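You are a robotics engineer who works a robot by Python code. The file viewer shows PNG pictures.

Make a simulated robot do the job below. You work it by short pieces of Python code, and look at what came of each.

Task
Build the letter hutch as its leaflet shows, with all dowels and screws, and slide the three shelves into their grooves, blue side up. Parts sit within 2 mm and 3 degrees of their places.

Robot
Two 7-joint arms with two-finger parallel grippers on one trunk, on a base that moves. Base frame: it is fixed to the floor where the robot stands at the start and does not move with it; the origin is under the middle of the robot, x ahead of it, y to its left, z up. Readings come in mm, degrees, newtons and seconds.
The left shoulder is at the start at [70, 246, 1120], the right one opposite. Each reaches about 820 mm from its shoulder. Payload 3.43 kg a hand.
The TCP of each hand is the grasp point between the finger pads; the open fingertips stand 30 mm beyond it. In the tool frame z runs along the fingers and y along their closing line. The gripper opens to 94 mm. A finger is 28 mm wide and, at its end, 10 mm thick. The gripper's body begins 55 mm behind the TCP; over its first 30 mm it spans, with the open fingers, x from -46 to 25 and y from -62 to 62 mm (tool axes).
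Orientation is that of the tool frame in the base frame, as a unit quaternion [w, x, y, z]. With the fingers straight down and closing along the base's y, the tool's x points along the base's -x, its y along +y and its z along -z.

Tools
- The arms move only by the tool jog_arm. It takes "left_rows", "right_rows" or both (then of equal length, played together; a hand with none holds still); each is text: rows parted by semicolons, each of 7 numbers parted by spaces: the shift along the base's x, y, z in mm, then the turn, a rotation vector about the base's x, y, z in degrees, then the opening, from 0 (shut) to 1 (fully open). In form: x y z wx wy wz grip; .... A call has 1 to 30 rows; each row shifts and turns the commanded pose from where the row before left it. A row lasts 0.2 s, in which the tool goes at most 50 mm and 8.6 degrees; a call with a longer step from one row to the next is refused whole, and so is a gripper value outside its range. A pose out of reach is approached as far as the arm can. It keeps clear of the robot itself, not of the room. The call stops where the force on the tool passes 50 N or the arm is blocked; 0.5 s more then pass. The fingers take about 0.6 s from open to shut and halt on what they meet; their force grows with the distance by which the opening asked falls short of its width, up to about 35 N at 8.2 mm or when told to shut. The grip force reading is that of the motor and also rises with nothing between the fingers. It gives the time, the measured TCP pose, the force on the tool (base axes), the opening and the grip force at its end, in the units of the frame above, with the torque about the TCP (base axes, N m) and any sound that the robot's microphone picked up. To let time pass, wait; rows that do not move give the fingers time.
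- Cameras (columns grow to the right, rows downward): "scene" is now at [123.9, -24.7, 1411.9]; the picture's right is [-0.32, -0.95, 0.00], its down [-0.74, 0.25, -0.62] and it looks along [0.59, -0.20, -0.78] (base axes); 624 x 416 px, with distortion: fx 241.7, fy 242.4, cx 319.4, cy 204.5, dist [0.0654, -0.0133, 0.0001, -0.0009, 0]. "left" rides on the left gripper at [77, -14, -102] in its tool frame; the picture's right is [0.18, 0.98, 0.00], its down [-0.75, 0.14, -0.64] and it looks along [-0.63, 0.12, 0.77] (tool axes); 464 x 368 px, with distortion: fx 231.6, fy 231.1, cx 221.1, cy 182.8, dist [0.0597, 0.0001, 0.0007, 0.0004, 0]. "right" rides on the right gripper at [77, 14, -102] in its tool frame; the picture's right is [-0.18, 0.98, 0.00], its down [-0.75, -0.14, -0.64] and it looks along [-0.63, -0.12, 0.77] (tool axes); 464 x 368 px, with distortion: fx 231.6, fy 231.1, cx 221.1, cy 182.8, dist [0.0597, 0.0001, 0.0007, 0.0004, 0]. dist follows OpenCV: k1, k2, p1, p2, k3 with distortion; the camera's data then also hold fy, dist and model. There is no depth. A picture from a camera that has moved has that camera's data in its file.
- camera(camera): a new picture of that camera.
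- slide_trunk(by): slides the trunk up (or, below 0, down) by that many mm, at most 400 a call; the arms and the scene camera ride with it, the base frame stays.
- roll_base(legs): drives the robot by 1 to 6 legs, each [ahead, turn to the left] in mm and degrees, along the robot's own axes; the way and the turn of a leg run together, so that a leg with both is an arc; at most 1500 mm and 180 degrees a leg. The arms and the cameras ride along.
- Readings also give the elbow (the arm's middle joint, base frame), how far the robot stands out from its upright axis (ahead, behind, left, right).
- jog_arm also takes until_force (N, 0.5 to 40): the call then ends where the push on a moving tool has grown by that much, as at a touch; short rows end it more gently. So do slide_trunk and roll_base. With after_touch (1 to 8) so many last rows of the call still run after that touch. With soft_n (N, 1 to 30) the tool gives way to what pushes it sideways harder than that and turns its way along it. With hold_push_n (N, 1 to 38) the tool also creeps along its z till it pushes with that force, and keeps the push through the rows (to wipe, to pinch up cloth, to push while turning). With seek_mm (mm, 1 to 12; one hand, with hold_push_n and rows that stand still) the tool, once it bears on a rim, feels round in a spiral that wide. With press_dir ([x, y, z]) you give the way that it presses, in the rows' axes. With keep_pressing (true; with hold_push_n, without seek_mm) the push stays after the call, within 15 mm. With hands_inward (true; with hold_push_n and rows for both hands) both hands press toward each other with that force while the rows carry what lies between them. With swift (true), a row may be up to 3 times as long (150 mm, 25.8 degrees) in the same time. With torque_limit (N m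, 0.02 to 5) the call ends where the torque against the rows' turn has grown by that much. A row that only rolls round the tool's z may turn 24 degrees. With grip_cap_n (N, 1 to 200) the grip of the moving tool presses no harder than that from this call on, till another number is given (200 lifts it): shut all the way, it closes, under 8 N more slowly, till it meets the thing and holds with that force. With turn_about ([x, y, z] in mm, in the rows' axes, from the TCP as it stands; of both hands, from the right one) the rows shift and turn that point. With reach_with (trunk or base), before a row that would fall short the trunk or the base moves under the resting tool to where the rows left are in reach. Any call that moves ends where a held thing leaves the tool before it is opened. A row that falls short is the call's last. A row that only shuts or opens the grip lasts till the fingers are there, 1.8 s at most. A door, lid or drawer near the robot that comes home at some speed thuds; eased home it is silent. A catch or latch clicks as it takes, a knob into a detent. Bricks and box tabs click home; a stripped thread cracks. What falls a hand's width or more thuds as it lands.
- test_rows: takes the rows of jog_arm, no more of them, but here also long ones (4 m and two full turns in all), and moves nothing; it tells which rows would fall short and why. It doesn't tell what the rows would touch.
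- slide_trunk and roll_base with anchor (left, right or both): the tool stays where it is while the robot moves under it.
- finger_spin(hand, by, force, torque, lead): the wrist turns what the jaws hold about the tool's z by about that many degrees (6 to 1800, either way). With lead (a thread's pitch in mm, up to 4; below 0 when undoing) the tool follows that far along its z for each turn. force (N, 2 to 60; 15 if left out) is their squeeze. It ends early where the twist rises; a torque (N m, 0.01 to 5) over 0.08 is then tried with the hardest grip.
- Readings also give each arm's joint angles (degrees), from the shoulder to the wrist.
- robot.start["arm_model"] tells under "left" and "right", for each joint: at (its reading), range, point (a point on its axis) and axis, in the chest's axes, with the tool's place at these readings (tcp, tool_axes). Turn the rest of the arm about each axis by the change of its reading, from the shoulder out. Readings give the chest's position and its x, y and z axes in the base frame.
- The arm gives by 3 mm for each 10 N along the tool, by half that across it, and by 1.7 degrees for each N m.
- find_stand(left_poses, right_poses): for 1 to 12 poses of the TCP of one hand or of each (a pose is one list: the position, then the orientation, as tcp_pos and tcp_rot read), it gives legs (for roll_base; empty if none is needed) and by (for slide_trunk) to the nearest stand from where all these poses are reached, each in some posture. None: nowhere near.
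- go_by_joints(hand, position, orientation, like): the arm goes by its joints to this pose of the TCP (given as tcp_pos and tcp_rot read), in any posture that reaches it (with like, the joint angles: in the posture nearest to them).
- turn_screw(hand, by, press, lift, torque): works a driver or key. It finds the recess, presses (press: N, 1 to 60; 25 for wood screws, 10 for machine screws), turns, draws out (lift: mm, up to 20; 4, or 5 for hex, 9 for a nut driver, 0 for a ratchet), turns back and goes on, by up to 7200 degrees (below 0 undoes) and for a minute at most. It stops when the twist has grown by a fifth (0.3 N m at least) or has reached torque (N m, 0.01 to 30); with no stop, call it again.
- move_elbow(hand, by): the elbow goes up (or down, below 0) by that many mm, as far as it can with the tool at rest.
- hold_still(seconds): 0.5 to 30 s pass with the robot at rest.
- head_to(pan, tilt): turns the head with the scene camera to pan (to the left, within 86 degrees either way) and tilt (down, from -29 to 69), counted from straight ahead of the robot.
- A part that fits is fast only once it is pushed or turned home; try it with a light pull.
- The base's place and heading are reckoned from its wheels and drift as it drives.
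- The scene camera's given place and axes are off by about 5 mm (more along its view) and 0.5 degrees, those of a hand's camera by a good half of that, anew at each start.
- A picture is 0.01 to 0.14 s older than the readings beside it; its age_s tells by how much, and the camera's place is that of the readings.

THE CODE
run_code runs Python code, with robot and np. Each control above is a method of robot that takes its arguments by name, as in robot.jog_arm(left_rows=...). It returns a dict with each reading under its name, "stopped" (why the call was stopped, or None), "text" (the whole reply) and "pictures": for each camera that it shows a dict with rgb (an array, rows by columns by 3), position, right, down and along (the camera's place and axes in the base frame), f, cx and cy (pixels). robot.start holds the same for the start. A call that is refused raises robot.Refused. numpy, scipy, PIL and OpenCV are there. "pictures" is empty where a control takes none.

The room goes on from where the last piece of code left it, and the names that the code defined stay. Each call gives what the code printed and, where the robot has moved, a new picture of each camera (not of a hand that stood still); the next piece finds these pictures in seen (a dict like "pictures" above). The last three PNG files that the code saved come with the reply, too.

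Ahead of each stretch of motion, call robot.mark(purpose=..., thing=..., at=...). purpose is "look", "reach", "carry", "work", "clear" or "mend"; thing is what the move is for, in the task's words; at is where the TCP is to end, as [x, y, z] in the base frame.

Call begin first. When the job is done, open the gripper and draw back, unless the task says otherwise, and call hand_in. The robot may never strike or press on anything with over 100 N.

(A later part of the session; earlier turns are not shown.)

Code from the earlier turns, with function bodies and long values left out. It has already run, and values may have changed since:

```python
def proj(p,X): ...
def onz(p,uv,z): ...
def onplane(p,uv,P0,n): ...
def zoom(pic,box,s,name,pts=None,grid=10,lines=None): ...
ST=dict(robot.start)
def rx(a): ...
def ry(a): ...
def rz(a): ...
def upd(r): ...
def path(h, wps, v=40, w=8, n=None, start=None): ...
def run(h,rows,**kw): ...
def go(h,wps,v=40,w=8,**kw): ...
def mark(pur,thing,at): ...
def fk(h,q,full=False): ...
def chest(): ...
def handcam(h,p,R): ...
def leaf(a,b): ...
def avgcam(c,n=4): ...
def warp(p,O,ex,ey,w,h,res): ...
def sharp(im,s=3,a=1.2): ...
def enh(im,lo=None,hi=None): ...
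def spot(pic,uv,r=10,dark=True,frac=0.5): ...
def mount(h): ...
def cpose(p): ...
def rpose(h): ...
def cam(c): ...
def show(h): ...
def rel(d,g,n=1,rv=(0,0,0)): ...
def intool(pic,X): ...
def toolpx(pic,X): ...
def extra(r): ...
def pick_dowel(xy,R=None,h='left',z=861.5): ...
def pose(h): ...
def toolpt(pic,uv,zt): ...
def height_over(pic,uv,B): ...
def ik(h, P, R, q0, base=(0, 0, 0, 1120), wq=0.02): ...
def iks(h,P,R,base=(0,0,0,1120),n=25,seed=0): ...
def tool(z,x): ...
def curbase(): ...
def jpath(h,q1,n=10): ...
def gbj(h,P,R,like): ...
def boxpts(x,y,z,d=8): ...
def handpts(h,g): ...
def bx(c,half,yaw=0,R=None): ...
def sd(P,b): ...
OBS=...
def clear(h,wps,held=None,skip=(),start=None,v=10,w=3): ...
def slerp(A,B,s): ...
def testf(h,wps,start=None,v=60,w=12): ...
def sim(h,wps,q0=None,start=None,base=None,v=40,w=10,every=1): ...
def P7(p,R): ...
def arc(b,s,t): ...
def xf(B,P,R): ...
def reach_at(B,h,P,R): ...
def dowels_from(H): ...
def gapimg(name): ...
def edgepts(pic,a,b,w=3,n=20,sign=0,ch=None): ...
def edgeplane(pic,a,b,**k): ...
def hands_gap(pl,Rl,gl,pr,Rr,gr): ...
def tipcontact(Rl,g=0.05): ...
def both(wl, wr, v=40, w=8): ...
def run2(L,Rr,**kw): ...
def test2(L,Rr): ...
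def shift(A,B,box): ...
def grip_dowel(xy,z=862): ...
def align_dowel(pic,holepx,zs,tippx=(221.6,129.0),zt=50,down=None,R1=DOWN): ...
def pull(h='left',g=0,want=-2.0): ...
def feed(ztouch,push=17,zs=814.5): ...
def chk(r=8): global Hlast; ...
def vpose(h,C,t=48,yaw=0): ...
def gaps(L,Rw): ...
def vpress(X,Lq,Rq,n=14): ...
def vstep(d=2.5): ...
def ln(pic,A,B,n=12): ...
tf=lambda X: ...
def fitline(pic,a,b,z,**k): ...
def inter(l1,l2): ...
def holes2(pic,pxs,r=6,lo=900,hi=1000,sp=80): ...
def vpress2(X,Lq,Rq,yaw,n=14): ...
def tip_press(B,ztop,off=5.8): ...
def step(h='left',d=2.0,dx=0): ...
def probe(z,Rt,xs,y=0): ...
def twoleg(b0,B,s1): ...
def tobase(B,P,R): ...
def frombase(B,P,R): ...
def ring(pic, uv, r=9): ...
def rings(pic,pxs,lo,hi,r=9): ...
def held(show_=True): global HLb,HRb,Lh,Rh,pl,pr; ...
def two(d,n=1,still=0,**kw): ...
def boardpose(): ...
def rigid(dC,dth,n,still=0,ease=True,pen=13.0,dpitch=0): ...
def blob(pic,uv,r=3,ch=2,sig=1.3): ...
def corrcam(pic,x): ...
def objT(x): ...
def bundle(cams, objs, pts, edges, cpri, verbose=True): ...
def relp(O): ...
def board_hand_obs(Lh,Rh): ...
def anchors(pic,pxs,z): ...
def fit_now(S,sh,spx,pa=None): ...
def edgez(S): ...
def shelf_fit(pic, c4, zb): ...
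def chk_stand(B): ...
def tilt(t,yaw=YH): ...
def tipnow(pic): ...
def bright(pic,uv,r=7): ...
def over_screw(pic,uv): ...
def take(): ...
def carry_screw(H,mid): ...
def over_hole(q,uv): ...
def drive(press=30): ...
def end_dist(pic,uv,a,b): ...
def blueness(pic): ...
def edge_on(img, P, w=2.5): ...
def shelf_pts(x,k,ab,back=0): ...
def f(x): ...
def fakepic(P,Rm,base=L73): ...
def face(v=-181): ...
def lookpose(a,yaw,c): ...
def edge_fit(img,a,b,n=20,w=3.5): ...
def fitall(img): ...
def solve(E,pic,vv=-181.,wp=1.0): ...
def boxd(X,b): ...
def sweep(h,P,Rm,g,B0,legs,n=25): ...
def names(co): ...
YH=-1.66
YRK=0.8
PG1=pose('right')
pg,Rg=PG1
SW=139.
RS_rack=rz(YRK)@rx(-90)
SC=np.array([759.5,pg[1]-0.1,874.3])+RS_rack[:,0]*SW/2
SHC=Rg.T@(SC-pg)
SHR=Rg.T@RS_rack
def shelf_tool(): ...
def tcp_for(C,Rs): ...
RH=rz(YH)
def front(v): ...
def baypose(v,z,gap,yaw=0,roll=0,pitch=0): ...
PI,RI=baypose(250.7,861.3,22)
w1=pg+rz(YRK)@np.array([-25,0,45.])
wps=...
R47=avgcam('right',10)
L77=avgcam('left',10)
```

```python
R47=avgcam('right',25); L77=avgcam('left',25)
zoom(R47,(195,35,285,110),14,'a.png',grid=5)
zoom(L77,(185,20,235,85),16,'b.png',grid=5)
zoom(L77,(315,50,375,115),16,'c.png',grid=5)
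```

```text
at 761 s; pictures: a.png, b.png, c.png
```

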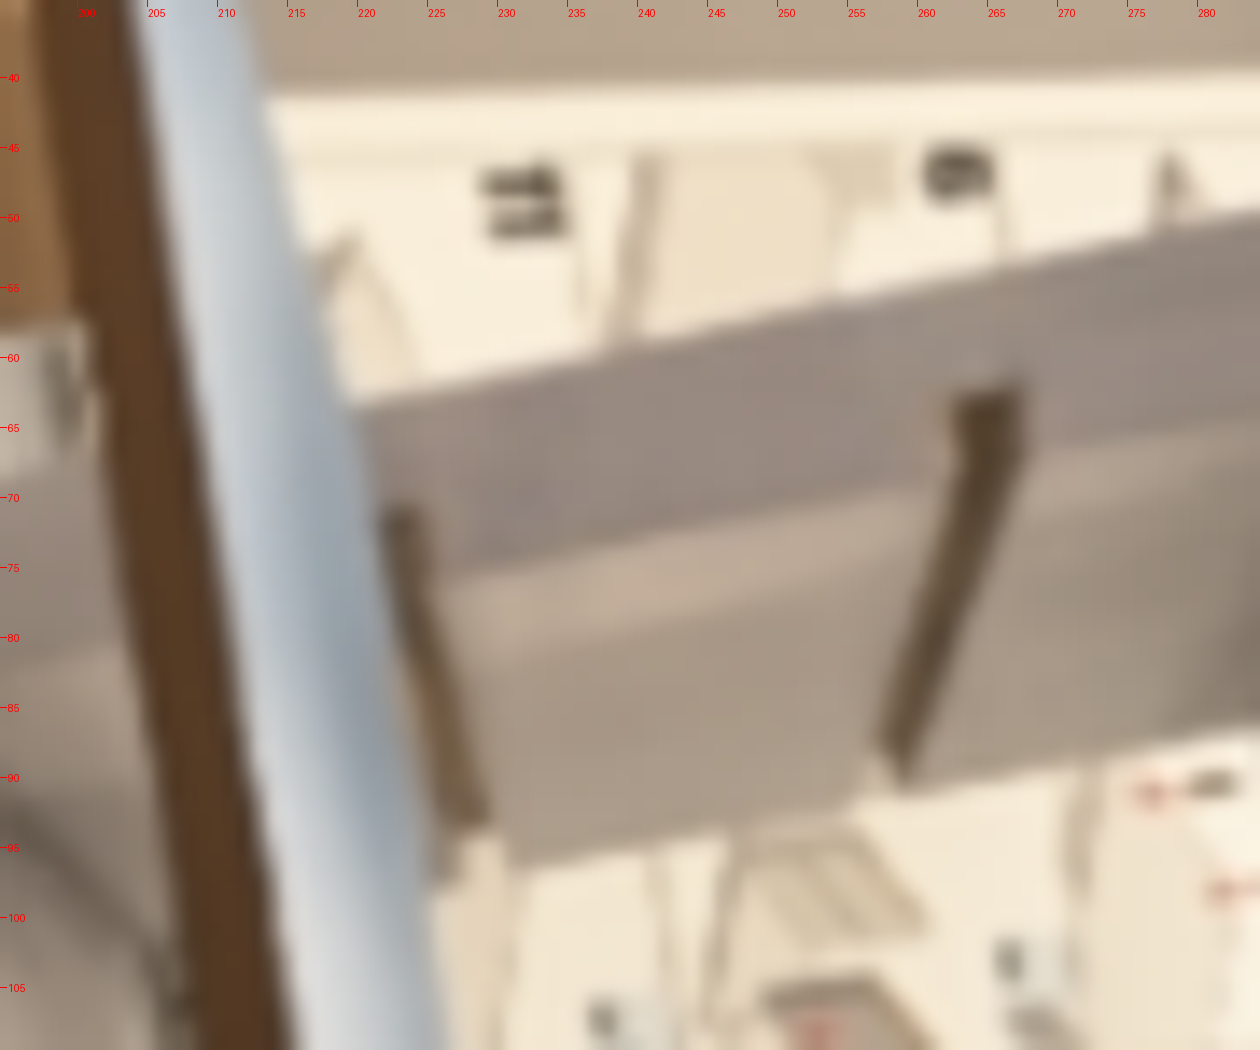

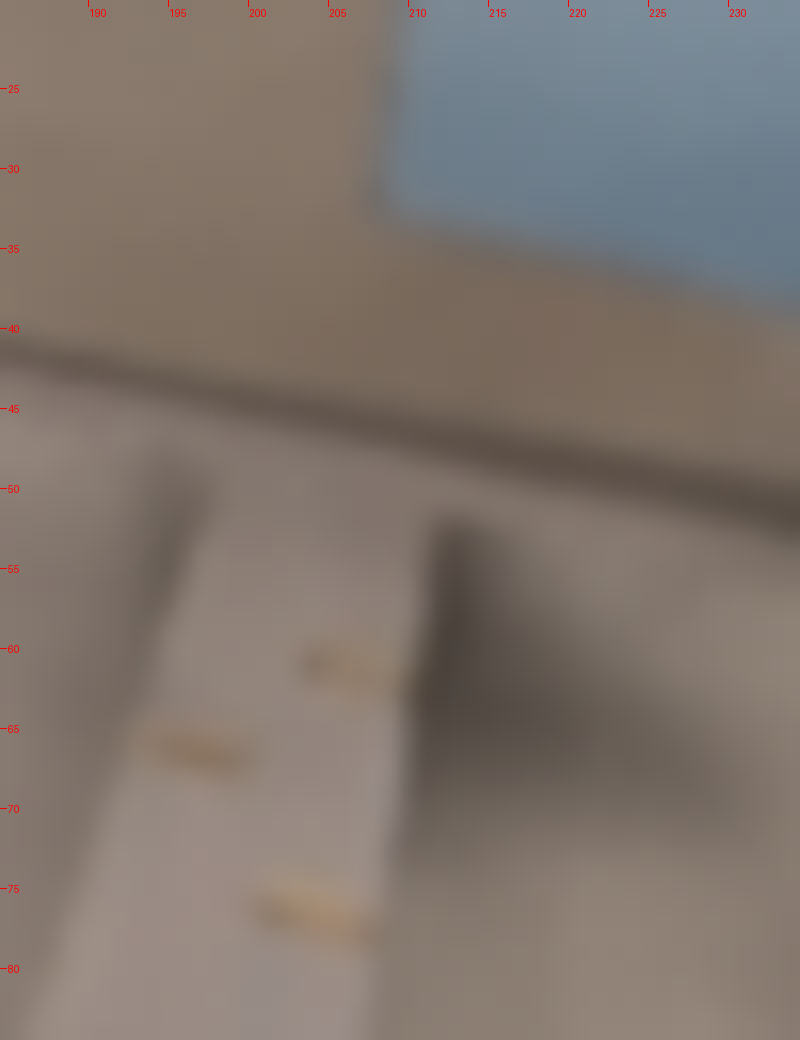

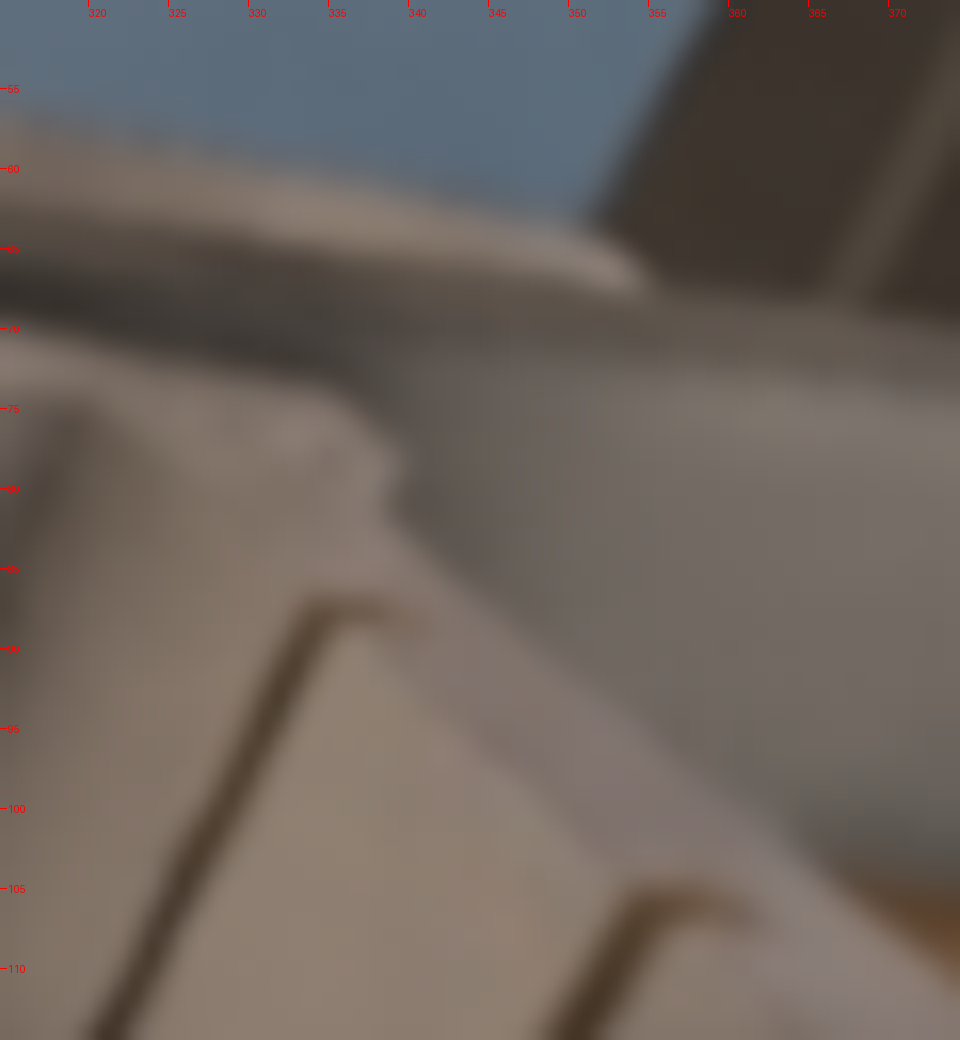

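```python
A0=np.array([front(178.7),178.7,0.])
def HF(X): return RH.T@(np.array(X)-A0)
def onX(pic,uv,X): return HF(onplane(pic,uv,A0+RH[:,0]*X,RH[:,0]))
def onY(pic,uv,Y): return HF(onplane(pic,uv,A0+RH[:,1]*Y,RH[:,1]))
def onZ(pic,uv,Z): return HF(onz(pic,uv,Z))
def EF(pic,a,b,ch='g',n=None,w=3.0):
    im=pic['rgb'].astype(float)
    im={'g':im.mean(2),'rb':im[...,0]-im[...,2],'r':im[...,0],'b':im[...,2]}[ch]
    n=n or max(2,int(np.hypot(a[0]-b[0],a[1]-b[1])/3))
    return edge_fit(im,a,b,n,w)[0]
print('cam R',HF(R47['position']),'cam L',HF(L77['position']))
def rep(nm,P): P=np.array(P); print(nm,P[0].round(2),P[len(P)//2].round(2),P[-1].round(2),'mean',P.mean(0).round(2))
rep('L upright outer front',[onX(R47,q,0) for q in EF(R47,(226,62.1),(290,48.3))])
rep('L upright inner front',[onX(R47,q,0) for q in EF(R47,(229,75.7),(258,69.5))])
rep('L upright inner rear',[onX(R47,q,140) for q in EF(R47,(233,96),(282,87))])
rep('div left rear',[onX(R47,q,140) for q in EF(R47,(272,166.5),(290,163.2))])
rep('div right front',[onX(R47,q,0) for q in EF(R47,(265,193),(293,190))])
rep('top underside rear',[onX(R47,q,140) for q in EF(R47,(285.5,92),(292,158))])
rep('top upper front',[onX(R47,q,0) for q in EF(R47,(322.3,26),(327.5,115))])
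rep('UL mouth low',[onX(R47,q,0) for q in EF(R47,(262.6,64),(263,66.5),w=2.4)])
rep('UL mouth high',[onX(R47,q,0) for q in EF(R47,(267.4,63.5),(267.7,66),w=2.4)])
rep('UL mouth bottom',[onX(R47,q,0) for q in EF(R47,(264.5,62.4),(265.7,62.1),w=2.4)])
rep('LL mouth high',[onX(R47,q,0) for q in EF(R47,(224.5,72),(225.1,75),w=2.2)])
rep('UD mouth low',[onX(R47,q,0) for q in EF(R47,(276.3,181.5),(276.6,183.5),w=2.4)])
rep('UD mouth high',[onX(R47,q,0) for q in EF(R47,(280.8,181.5),(281,183.5),w=2.4)])
rep('UD mouth bottom',[onX(R47,q,0) for q in EF(R47,(278.2,184.9),(279.5,184.8),w=2.4)])
rep('shelf lead top',[onX(R47,q,-23.5) for q in EF(R47,(224.9,100),(227.5,120),ch='rb',w=2.5)])
rep('shelf lead top',[onX(R47,q,-23.5) for q in EF(R47,(220.2,66),(220.6,68.5),ch='rb',w=2.5)])
rep('shelf trail top',[onX(R47,q,-162.5) for q in EF(R47,(199.3,5),(218,130),ch='b',w=2.5)])
rep('shelf trail low',[onX(R47,q,-162.5) for q in EF(R47,(201.3,66),(210,125),ch='b',w=2.5)])
rep('shelf left side',[onY(R47,q,142) for q in EF(R47,(202,4),(218,60),ch='rb',w=2.5)])
print()
rep('L: shelf lead',[onZ(L77,q,863) for q in EF(L77,(213,34),(345,63),ch='rb',w=3)])
rep('L: shelf right',[onZ(L77,q,863) for q in EF(L77,(211,3),(208.6,29),ch='rb',w=3)])
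rep('L: shelf left',[onZ(L77,q,863) for q in EF(L77,(382,4),(353,59),ch='rb',w=3)])
rep('L: div left front',[onX(L77,q,0) for q in EF(L77,(211.2,54),(205.7,96),w=2.5)])
rep('L: div right front',[onX(L77,q,0) for q in EF(L77,(196.5,53),(184.5,90),w=2.5)])
rep('L: Lupright outer front',[onX(L77,q,0) for q in EF(L77,(341,83.8),(363,101.5),w=2.5)])
for nm,uv in (('div low bottom',(203,60.8)),('div up bottom',(200.3,76.1)),('L low bottom',(341,88.6)),('L up bottom',(362,107))): print(nm,onX(L77,uv,0))
rep('L: top upper front',[onZ(L77,q,970.5) for q in EF(L77,(20,70),(420,141),w=3)])
```

```text
cam R [-283.2    64.44  875.  ] cam L [ -57.98    6.97 1113.2 ]
L upright outer front [ -0.   150.71 868.83] [  0.   150.51 904.48] [  0.   149.89 938.65] mean [ -0.   150.54 904.19]
L upright inner front [ -0.   136.33 869.97] [  0.   136.48 886.47] [  0.   136.16 902.71] mean [ -0.   136.28 886.43]
L upright inner rear [140.   137.73 869.32] [140.   138.61 913.97] [140.   137.91 951.85] mean [140.   138.03 911.  ]
div left rear [140.     7.77 919.94] [140.     8.01 939.06] [140.     7.8  951.66] mean [140.     7.98 935.84]
div right front [ -0.    -7.32 892.59] [  0.    -5.81 909.57] [  0.    -6.52 926.17] mean [  0.    -6.44 909.49]
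top underside rear [140.   128.7  956.79] [140.    71.81 956.22] [140.    17.   956.25] mean [140.    73.89 956.16]
top upper front [  0.   163.85 972.11] [ -0.   121.09 971.89] [ -0.    74.49 971.68] mean [  0.   120.4  971.93]
UL mouth low [  0.   140.92 908.34] [ -0.   138.35 908.37] [ -0.   138.35 908.37] mean [  0.   139.64 908.36]
UL mouth high [ -0.   140.37 913.58] [ -0.   137.84 913.35] [ -0.   137.84 913.35] mean [ -0.   139.11 913.46]
UL mouth bottom [ -0.   141.93 910.55] [  0.   142.01 911.86] [  0.   142.01 911.86] mean [ -0.   141.97 911.2 ]
LL mouth high [  0.   141.04 865.99] [ -0.   137.85 865.94] [ -0.   137.85 865.94] mean [  0.   139.45 865.96]
UD mouth low [  0.     7.19 907.83] [ -0.     4.68 908.06] [ -0.     4.68 908.06] mean [ -0.     5.93 907.95]
UD mouth high [ -0.     6.42 913.01] [ -0.     3.91 913.1 ] [ -0.     3.91 913.1 ] mean [ -0.     5.17 913.05]
UD mouth bottom [ -0.     2.55 909.61] [  0.     2.41 911.15] [  0.     2.41 911.15] mean [ -0.     2.48 910.38]
shelf lead top [-23.5  107.64 862.75] [-23.5   95.31 862.77] [-23.5   86.94 862.62] mean [-23.5   97.34 862.72]
shelf lead top [-23.5  141.11 862.86] [-23.5  138.71 863.04] [-23.5  138.71 863.04] mean [-23.5  139.91 862.95]
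shelf trail top [-162.5   126.53  864.12] [-162.5    99.78  863.97] [-162.5    70.88  863.89] mean [-162.5    99.84  863.98]
shelf trail low [-162.5   101.76  860.65] [-162.5    88.28  860.41] [-162.5    74.61  835.75] mean [-162.5    88.42  850.49]
shelf left side [-132.8   142.    863.78] [-98.43 142.   863.4 ] [-39.42 142.   862.69] mean [-93.97 142.   863.32]

L: shelf lead [-23.23   6.7  863.  ] [-22.92  69.21 863.  ] [-22.65 135.58 863.  ] mean [-22.93  69.89 863.  ]
L: shelf right [-43.81   2.07 863.  ] [-33.94   2.09 863.  ] [-26.03   2.1  863.  ] mean [-35.09   2.09 863.  ]
L: shelf left [-66.52 142.26 863.  ] [-46.89 142.16 863.  ] [-26.43 141.92 863.  ] mean [-47.38 142.25 863.  ]
L: div left front [ -0.     7.59 826.03] [  0.     7.31 907.99] [  0.     7.58 952.25] mean [  0.     7.62 897.98]
L: div right front [  0.    -7.18 836.2 ] [ -0.    -7.24 908.91] [  0.    -7.18 948.82] mean [  0.    -7.26 899.58]
L: Lupright outer front [  0.   152.34 843.93] [  0.  152.2 872.2] [  0.   152.21 895.84] mean [  0.   152.01 871.57]
div low bottom [  0.     0.63 861.52]
div up bottom [ -0.     1.18 910.87]
L low bottom [  0.   144.35 863.39]
L up bottom [  0.   143.29 912.19]
L: top upper front [  0.53 -94.24 970.5 ] [ -2.06  17.13 970.5 ] [ -2.26 154.02 970.5 ] mean [ -3.45  21.13 970.5 ]
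at 761 s; pictures: none, as the robot has not moved
```

```python
mark('work','hold the hutch down',(512,200,1000))
r=run('left',rel((0,0,-7),0.7,1)+rel((0,0,0),0.7,3),hold_push_n=15,keep_pressing=True)
show('left'); print(r['text'][:300])
mark('carry','first shelf to the lower left grooves',PI+RH[:,0]*160)
d=RH@np.array([18.,-0.4,2.1])
r=run('right',rel(d,0.0,2,rv=(0,0,0.3)))
show('right'); show('left')
R48=avgcam('right',25); L78=avgcam('left',25)
zoom(R48,(195,25,285,100),14,'a.png',grid=5)
zoom(L78,(170,10,400,140),6,'b.png')
```

```text
left pos [ 512.15  198.6  1001.22] read [ 513.13  197.72 1002.  ] z [0.002, -0.001, -1.0] y [0.027, 1.0, -0.001] F [-0.93  1.57 18.4 ] Tq [-0.01  0.16 -0.04] open 65.8 0.0 
   j [140.3, 2.1, 25.3, 102.0, -11.6, -51.9, 38.9] elb [ 281.43  302.66 1409.  ] stop None
t: 761.7
left_tcp_pos: [549.9, 0.7, 1002.0]
left_tcp_rot: [0.001, 0.196, 0.981, 0.0]
left_force: [-0.3, 1.8, 18.4]
left_mean force: [0.28, 1.87, 15.65]
left_still pressing with: 15
left_wrist_torque: [0.05, 0.15, -0.04]
left_opening: 65.8
left_grasp_force: 0.0
left_joint angles: [140.3, 2.1, 25.3, 1
right pos [354.32 229.23 863.72] read [354.03 228.77 863.7 ] z [0.878, 0.478, 0.002] y [-0.003, -0.0, 1.0] F [-0.14  0.37 -1.  ] Tq [ 0.01  0.07 -0.01] open 7.7 35.4 
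   j [16.8, 2.6, 87.2, 87.1, -100.7, 87.2, -19.2] elb [ 247.3 -185.5  926.1] stop None
left pos [ 512.18  198.62 1001.22] read [ 513.13  197.72 1002.  ] z [0.002, -0.001, -1.0] y [0.027, 1.0, -0.001] F [ 0.35  1.31 12.9 ] Tq [-0.08  0.16 -0.05] open 65.8 0.0 
   j [140.4, 2.1, 25.3, 102.1, -11.6, -51.8, 38.9] elb [ 281.43  302.66 1409.  ] stop None
at 763 s; pictures: scene, right, left, a.png, b.png
```

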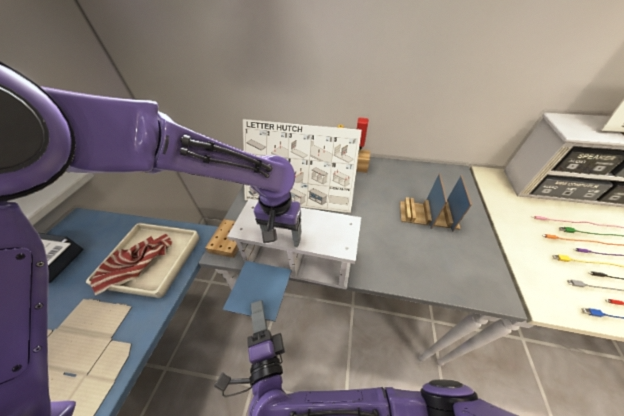

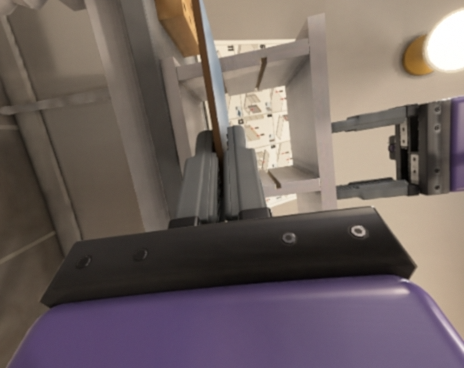

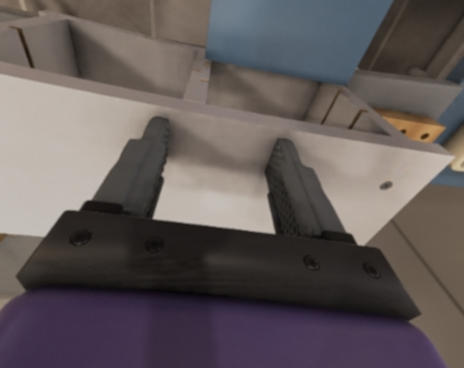

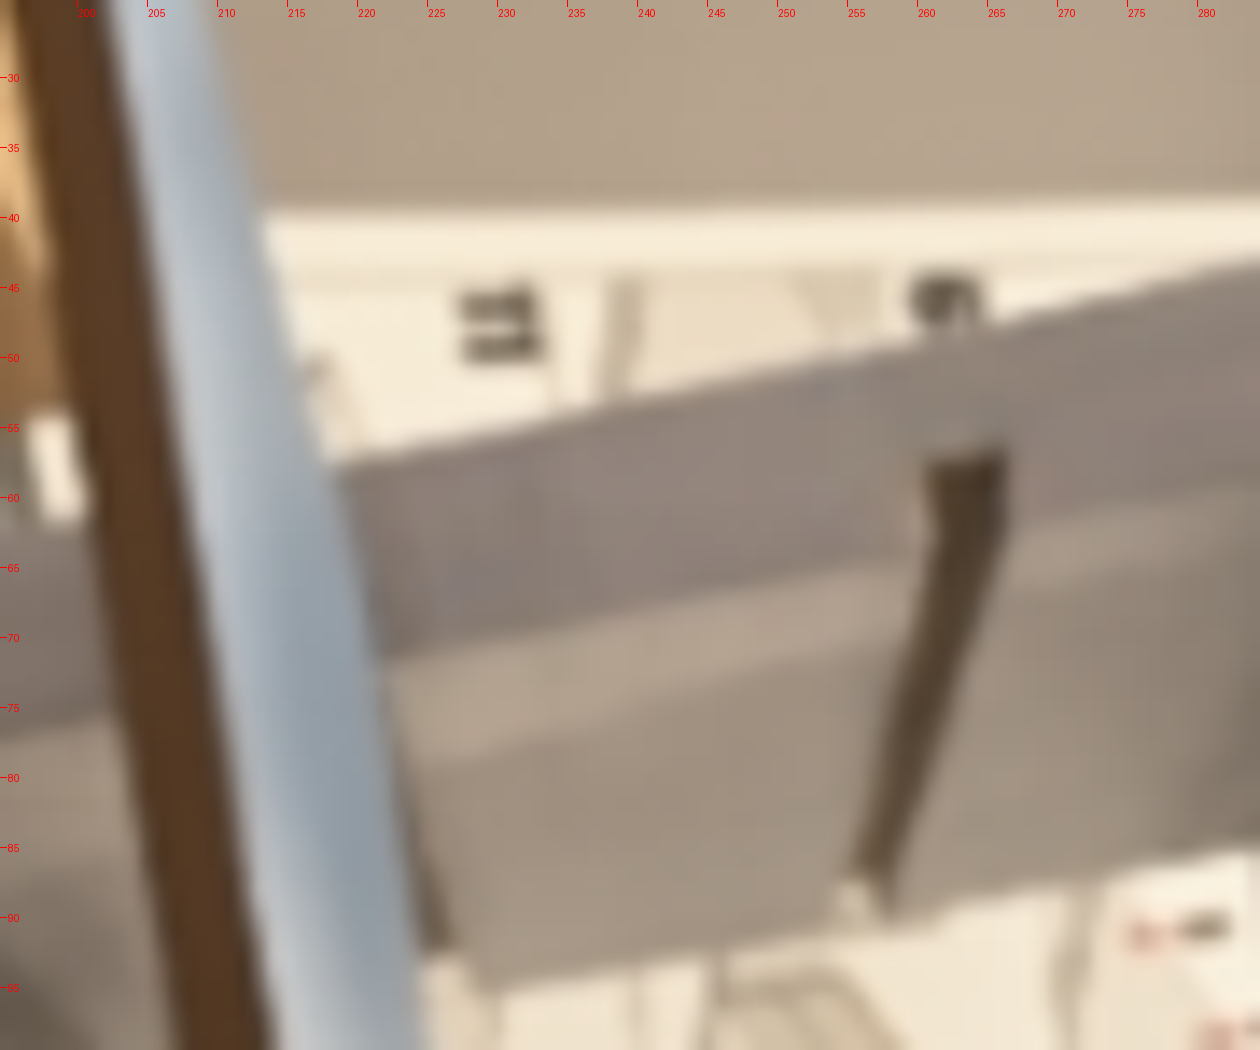

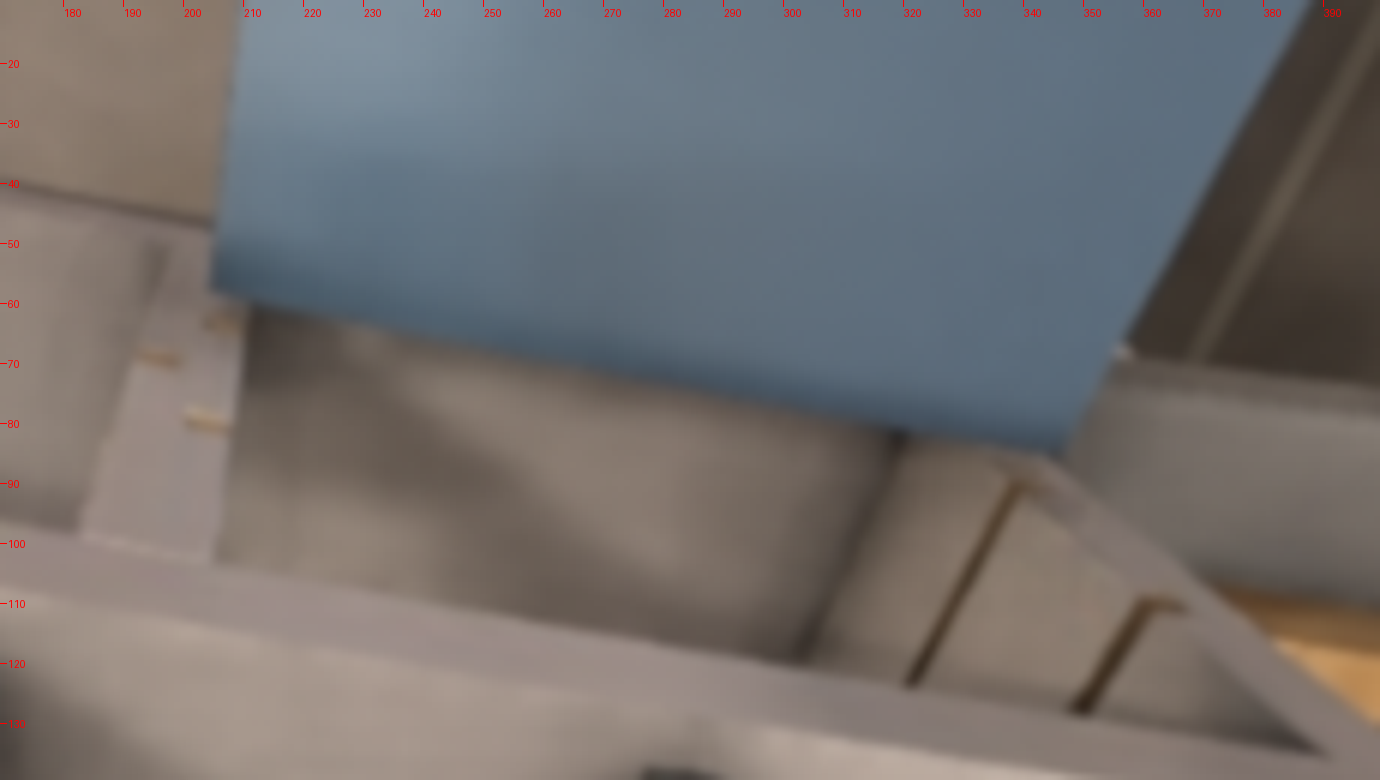

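```python
def WH(X): return A0+RH@np.array(X,float)
def ME(pic,a,b,fix,val,ch='g',w=2.6,n=None,name=None):
    """fit the picture edge near model line a-b (hutch frame); back-project on plane fix=val"""
    pa,pb=proj(pic,WH(a)),proj(pic,WH(b))
    n=n or max(2,int(np.hypot(*(pa-pb))/3))
    im=pic['rgb'].astype(float)
    im={'g':im.mean(2),'rb':im[...,0]-im[...,2],'r':im[...,0],'b':im[...,2]}[ch]
    out=[]
    for s in np.linspace(0,1,n):
        c=proj(pic,WH(np.array(a)*(1-s)+np.array(b)*s)); t=(pb-pa)/np.linalg.norm(pb-pa)
        q=edge_fit(im,c,c+t*0.01,1,w)[0][0]
        if np.linalg.norm(q-c)<w: 
            q=edge_fit(im,q,q+t*0.01,1,w)[0][0]
            out.append({'X':onX,'Y':onY,'Z':onZ}[fix](pic,q,val))
    out=np.array(out)
    if name and len(out): print('%-22s'%name,out[0].round(2),out[-1].round(2),'median',np.median(out,0).round(2),len(out))
    return out
XF=2.3
print('cam R',HF(R48['position']))
_=ME(R48,(XF,141,908.5),(XF,138,908.5),'X',XF,w=2.4,name='UL low')
_=ME(R48,(XF,141,913.6),(XF,138,913.6),'X',XF,w=2.4,name='UL high')
_=ME(R48,(XF,4.3,908.2),(XF,6.8,908.2),'X',XF,w=2.4,name='UD low')
_=ME(R48,(XF,4.3,913.2),(XF,6.8,913.2),'X',XF,w=2.4,name='UD high')
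_=ME(R48,(XF,160,972),(XF,80,972),'X',XF,name='top upper front')
_=ME(R48,(XF,151,875),(XF,151,935),'X',XF,name='L outer')
_=ME(R48,(-3.5,106,865.8),(-3.5,88,865.8),'X',-3.5,ch='rb',name='shelf lead top')
print('cam L',HF(L78['position']))
_=ME(L78,(-5,12,865),(-5,132,865),'Z',865,ch='rb',name='shelf lead')
_=ME(L78,(-40,1.5,865),(-10,1.5,865),'Z',865,ch='rb',name='shelf right')
_=ME(L78,(-55,142,865),(-10,142,865),'Z',865,ch='rb',name='shelf left')
_=ME(L78,(0,7.6,875),(0,7.6,950),'X',0,name='div left')
_=ME(L78,(0,-7.3,840),(0,-7.3,950),'X',0,name='div right')
_=ME(L78,(0,152,850),(0,152,895),'X',0,name='L outer')
_=ME(L78,(-1,-80,970.5),(-1,150,970.5),'Z',970.5,name='top front')
```

```text
cam R [-265.69   62.21  877.8 ]
UL low                 [  2.3  141.01 908.44] [  2.3  138.02 908.26] median [  2.3  139.51 908.35] 2
UL high                [  2.3  140.96 913.99] [  2.3  138.   913.65] median [  2.3  139.48 913.82] 2
UD low                 [  2.3    4.3  908.44] [  2.3    6.8  908.42] median [  2.3    5.55 908.43] 2
UD high                [  2.3    4.3  913.56] [  2.3    6.8  913.46] median [  2.3    5.55 913.51] 2
top upper front        [  2.3  159.85 972.85] [  2.3   79.94 972.45] median [  2.3  119.89 972.68] 28
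L outer                [  2.3  152.19 874.9 ] [  2.3  152.14 934.84] median [  2.3  152.19 904.9 ] 19
shelf lead top         [ -3.5  106.   865.74] [ -3.5   88.   865.71] median [ -3.5   97.   865.79] 5
cam L [ -58.48    6.87 1102.3 ]
shelf lead             [ -5.39  12.02 865.  ] [ -6.13 131.62 865.  ] median [ -5.78  71.88 865.  ] 41
shelf right            [-39.92   0.67 865.  ] [ -9.96   1.09 865.  ] median [-24.93   0.78 865.  ] 14
shelf left             [-55.35 140.27 865.  ] [-10.49 140.08 865.  ] median [-32.88 140.22 865.  ] 22
div left               [  0.     7.48 875.03] [  0.     7.12 950.07] median [ -0.     7.34 912.58] 10
div right              [ -0.    -7.21 840.04] [  0.    -7.45 949.95] median [  0.    -7.49 894.89] 14
L outer                [  0.   152.31 849.51] [  0.   151.87 895.17] median [  0.   152.14 872.71] 8
top front              [ -0.21 -80.36 970.5 ] [  0.01 150.65 970.5 ] median [ -0.12  34.21 970.5 ] 129
at 763 s; pictures: none, as the robot has not moved
```

```python
def alignL(Rp,Lp,zg,gap,v=True):
    _=ME(Rp,(XF,141,908.5),(XF,138,908.5),'X',XF,w=2.4,name='UL low')
    _=ME(Rp,(XF,141,913.6),(XF,138,913.6),'X',XF,w=2.4,name='UL high')
    _=ME(Rp,(XF,4.3,908.2),(XF,6.8,908.2),'X',XF,w=2.4,name='UD low')
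    _=ME(Rp,(XF,4.3,913.2),(XF,6.8,913.2),'X',XF,w=2.4,name='UD high')
    _=ME(Rp,(XF,160,972.5),(XF,80,972.5),'X',XF,name='top upper front')
    _=ME(Rp,(XF-gap,106,zg+2),(XF-gap,88,zg+2),'X',XF-gap,ch='rb',name='shelf lead top')
    _=ME(Lp,(-gap,12,zg+1.7),(-gap,132,zg+1.7),'Z',zg+1.7,ch='rb',name='shelf lead')
    _=ME(Lp,(-35-gap,2.3,zg+1.7),(-5-gap,2.3,zg+1.7),'Z',zg+1.7,ch='rb',name='shelf right')
    _=ME(Lp,(-50-gap,142,zg+1.7),(-5-gap,142,zg+1.7),'Z',zg+1.7,ch='rb',name='shelf left')
    _=ME(Lp,(0,7.6,920),(0,7.6,950),'X',0,name='div left')
    _=ME(Lp,(0,-7.3,840),(0,-7.3,950),'X',0,name='div right')
    _=ME(Lp,(-0.1,-80,970.5),(-0.1,150,970.5),'Z',970.5,name='top front')
r=run('right',rel(RH@np.array([3.,2.1,-0.8]),0.0,1,rv=(0,0,-0.25)))
show('right')
R49=avgcam('right',20); L79=avgcam('left',20)
alignL(R49,L79,863,2.7)
```

```text
right pos [358.3  230.74 862.32] read [358.51 230.49 861.9 ] z [0.879, 0.477, 0.002] y [-0.003, 0.001, 1.0] F [-0.65 -1.11 -0.7 ] Tq [-0.    0.03  0.03] open 7.7 35.6 
   j [17.2, 2.2, 87.3, 86.2, -100.2, 86.9, -18.6] elb [ 247.14 -182.56  927.  ] stop None
UL low                 [  2.3  140.93 909.24] [  2.3  137.92 909.32] median [  2.3  139.42 909.28] 2
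UL high                [  2.3  140.87 914.82] [  2.3  137.91 914.49] median [  2.3  139.39 914.66] 2
UD low                 [  2.3    4.29 909.06] [  2.3    6.79 909.15] median [  2.3    5.54 909.1 ] 2
UD high                [  2.3    4.28 914.51] [  2.3    6.79 914.09] median [  2.3    5.54 914.3 ] 2
top upper front        [  2.3  159.78 973.7 ] [  2.3   79.88 973.45] median [  2.3  118.37 973.47] 27
shelf lead top         [ -0.4  106.01 864.73] [ -0.4   88.01 864.76] median [ -0.4   97.01 864.71] 5
shelf lead             [ -2.45  11.99 864.7 ] [ -3.18 131.84 864.7 ] median [ -2.9   71.97 864.7 ] 41
shelf right            [-37.78   3.17 864.7 ] [ -7.8    3.51 864.7 ] median [-22.79   3.2  864.7 ] 13
shelf left             [-52.75 141.77 864.7 ] [ -7.88 141.31 864.7 ] median [-30.25 141.78 864.7 ] 21
div left               [ -0.     7.23 920.08] [ -0.     7.11 950.08] median [ -0.     7.23 935.05] 5
div right              [  0.    -7.45 839.93] [ -0.    -7.44 949.95] median [ -0.    -7.5  894.88] 14
top front              [ -0.18 -79.96 970.5 ] [ -0.02 150.05 970.5 ] median [ -0.11  34.12 970.5 ] 129
at 764 s; pictures: scene, right
```

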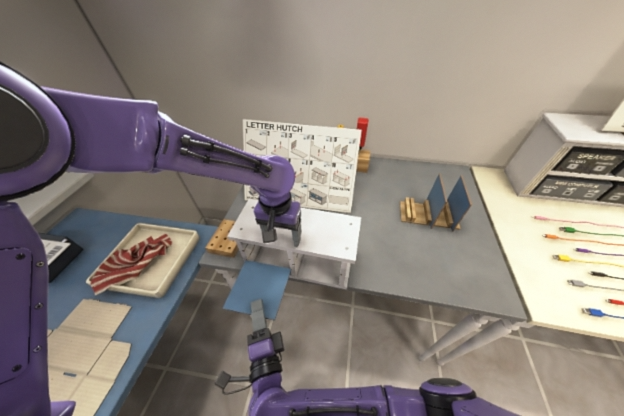

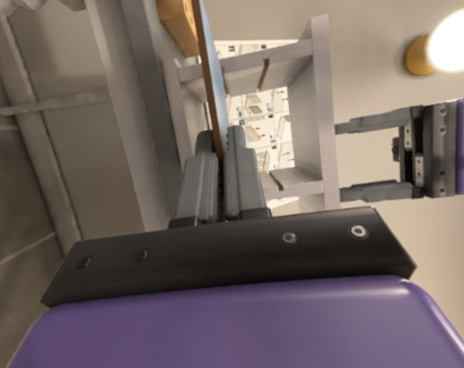

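```python
rows=rel(RH@np.array([1.0,-0.3,0.7]),0.0,1)+rel(RH@np.array([14.,0,0]),0.0,7)
r=run('right',rows,until_force=4)
show('right'); show('left')
R50=avgcam('right',12); L80=avgcam('left',12)
zoom(L80,(170,10,400,140),6,'b.png')
zoom(R50,(195,25,285,100),10,'a.png',grid=5)
```

```text
right pos [372.17 229.25 862.22] read [372.71 228.66 861.9 ] z [0.879, 0.477, 0.002] y [-0.002, -0.001, 1.0] F [-0.05 -0.98 -1.5 ] Tq [-0.    0.09 -0.01] open 7.7 35.4 
   j [18.9, 2.9, 87.8, 86.5, -98.3, 85.9, -17.8] elb [ 259.71 -184.05  928.  ] stop None
left pos [ 512.2   198.57 1001.22] read [ 513.13  197.72 1002.  ] z [0.002, -0.001, -1.0] y [0.027, 1.0, -0.001] F [-0.64  2.22 14.3 ] Tq [-0.02  0.1  -0.02] open 65.8 0.1 
   j [140.4, 2.1, 25.3, 102.1, -11.6, -51.8, 38.9] elb [ 281.43  302.66 1409.  ] stop None
at 766 s; pictures: scene, right, b.png, a.png
```

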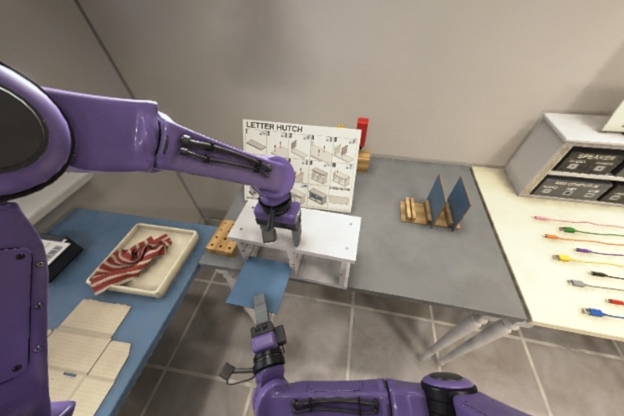

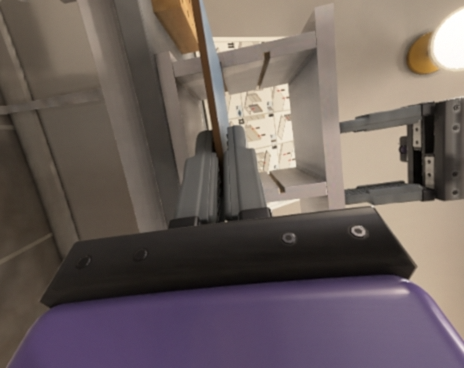

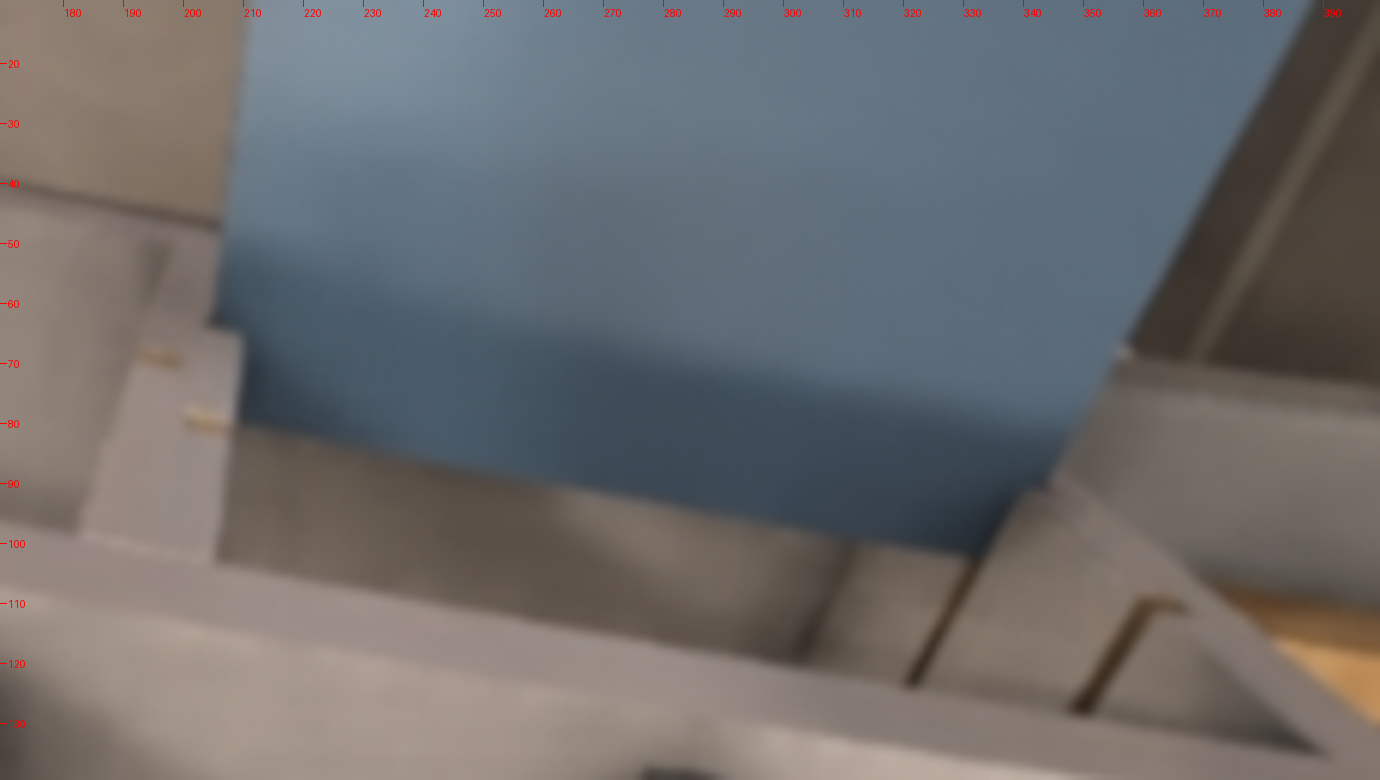

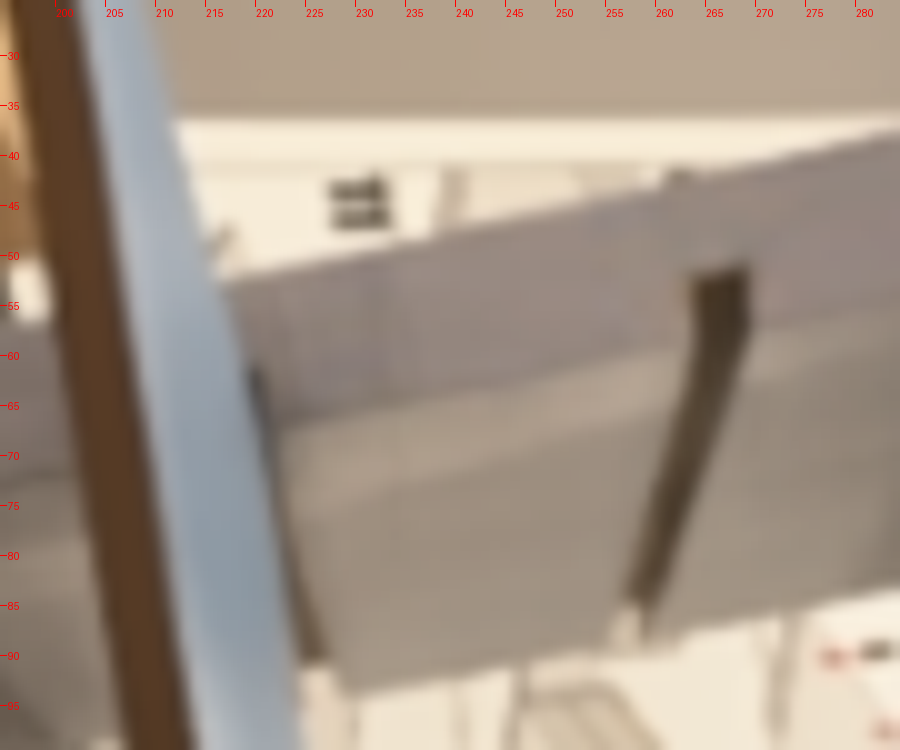

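```python
mark('work','slide the first shelf into its grooves',pose('right')[0]+RH[:,0]*127)
rows=rel(RH@np.array([116.,0,0.3]),0.0,8)
r=run('right',rows,until_force=12)
show('right'); show('left')
R51=avgcam('right',12); L81=avgcam('left',12)
zoom(L81,(170,10,400,140),6,'b.png')
```

```text
right pos [489.43 226.56 862.36] read [488.98 226.58 862.2 ] z [0.883, 0.469, 0.004] y [-0.004, -0.001, 1.0] F [ 0.3   0.33 -3.1 ] Tq [ 0.05  0.05 -0.02] open 7.7 34.7 
   j [29.6, 4.6, 93.0, 79.6, -86.4, 74.4, -7.8] elb [ 309.68 -183.08  949.8 ] stop None
left pos [ 512.19  198.58 1001.21] read [ 513.13  197.72 1002.  ] z [0.002, -0.001, -1.0] y [0.027, 1.0, -0.001] F [-1.19  1.15 13.1 ] Tq [-0.03  0.18 -0.03] open 65.8 0.1 
   j [140.3, 2.1, 25.3, 102.1, -11.6, -51.8, 38.9] elb [ 281.43  302.66 1409.  ] stop None
at 771 s; pictures: scene, right, b.png
```

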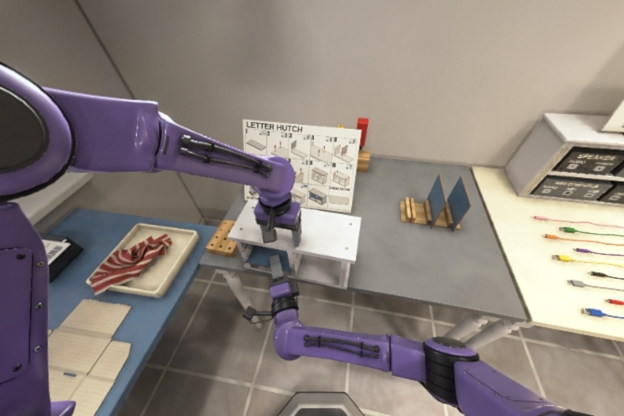

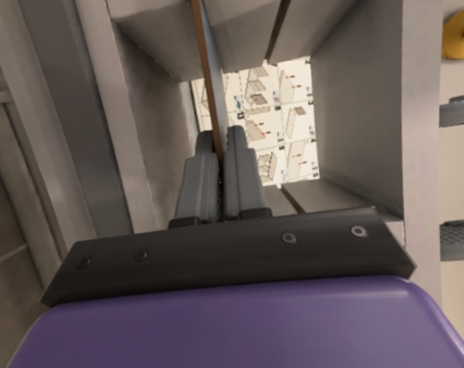

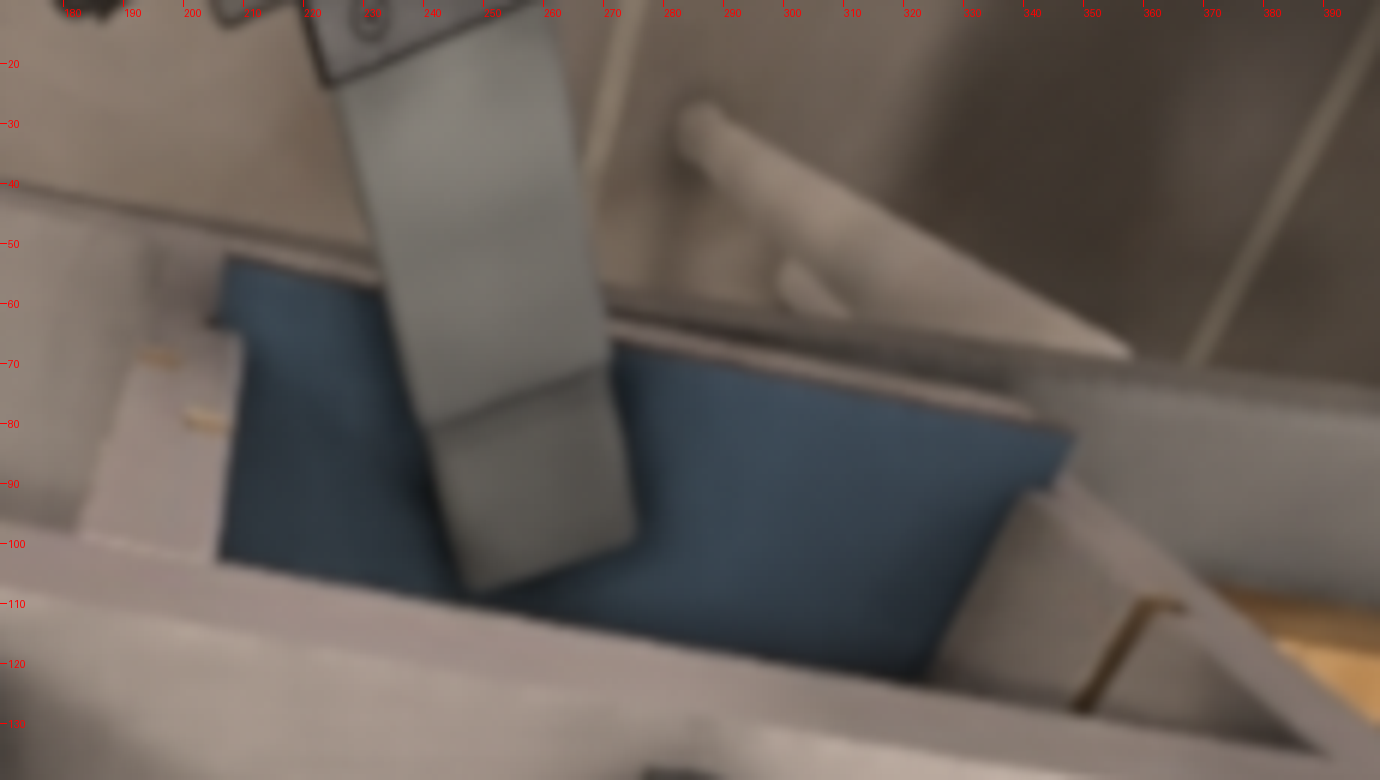

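```python
L81=avgcam('left',25)
zs=863.3
a=ME(L81,(-9.5,6,zs),(-9.5,22,zs),'Z',zs,ch='rb',name='trail R')
b=ME(L81,(-9.5,72,zs),(-9.5,128,zs),'Z',zs,ch='rb',name='trail L')
a=ME(L81,(-9.5,6,zs),(-9.5,22,zs),'Z',zs,ch='r',name='trail R')
b=ME(L81,(-9.5,72,zs),(-9.5,128,zs),'Z',zs,ch='r',name='trail L')
_=ME(L81,(0,4.2,zs+1.2),(0,5.6,zs+1.2),'Z',zs+1.2,ch='r',name='mouth top div')
_=ME(L81,(0,139.4,zs+1.2),(0,140.6,zs+1.2),'Z',zs+1.2,ch='r',name='mouth top L')
_=ME(L81,(-8,2.8,zs),(-3,2.8,zs),'Z',zs,ch='r',name='side R')
_=ME(L81,(-8,142,zs),(-3,142,zs),'Z',zs,ch='r',name='side L')
_=ME(L81,(-0.1,-80,970.5),(-0.1,150,970.5),'Z',970.5,name='top front')
_=ME(L81,(0,-120,801),(0,-30,801),'Z',801,name='bottom front low')
_=ME(L81,(0,75,801),(0,140,801),'Z',801,name='bottom front low')
zoom(L81,(190,40,240,90),16,'a.png',grid=5,pts=[proj(L81,WH(x)) for x in [(-9.5,2.8,zs),(0,2.8,zs+1.2),(0,7.4,zs+1.2)]])
zoom(L81,(315,60,365,110),16,'b.png',grid=5,pts=[proj(L81,WH(x)) for x in [(-9.5,142,zs),(0,142,zs+1.2),(0,137.2,zs+1.2)]])
```

```text
trail R                [ -9.97   6.04 863.3 ] [ -9.78  22.01 863.3 ] median [ -9.87  14.02 863.3 ] 5
trail L                [ -9.41  72.01 863.3 ] [ -9.2 128.1 863.3] median [ -9.4  100.03 863.3 ] 18
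trail R                [-10.68   6.1  863.3 ] [-10.58  22.04 863.3 ] median [-10.66  14.07 863.3 ] 5
trail L                [-10.21  71.89 863.3 ] [ -9.93 127.86 863.3 ] median [-10.12  99.84 863.3 ] 18
mouth top div          [ -0.39   4.23 864.5 ] [ -0.31   5.63 864.5 ] median [ -0.35   4.93 864.5 ] 2
mouth top L            [ -0.61 139.17 864.5 ] [ -0.65 140.36 864.5 ] median [ -0.63 139.77 864.5 ] 2
side R                 [ -7.98   2.5  863.3 ] [ -2.95   2.14 863.3 ] median [ -5.46   2.32 863.3 ] 2
side L                 [ -7.98 142.08 863.3 ] [ -2.97 142.11 863.3 ] median [ -5.48 142.09 863.3 ] 2
top front              [ -0.18 -79.96 970.5 ] [ -0.01 150.06 970.5 ] median [ -0.09  34.12 970.5 ] 129
bottom front low       [  -0.98 -119.57  801.  ] [  0.93 -30.19 801.  ] median [ -0.01 -78.34 801.  ] 16
bottom front low       [ -1.38  74.85 801.  ] [ -0.85 139.76 801.  ] median [ -0.93 109.34 801.  ] 14
at 771 s; pictures: a.png, b.png
```

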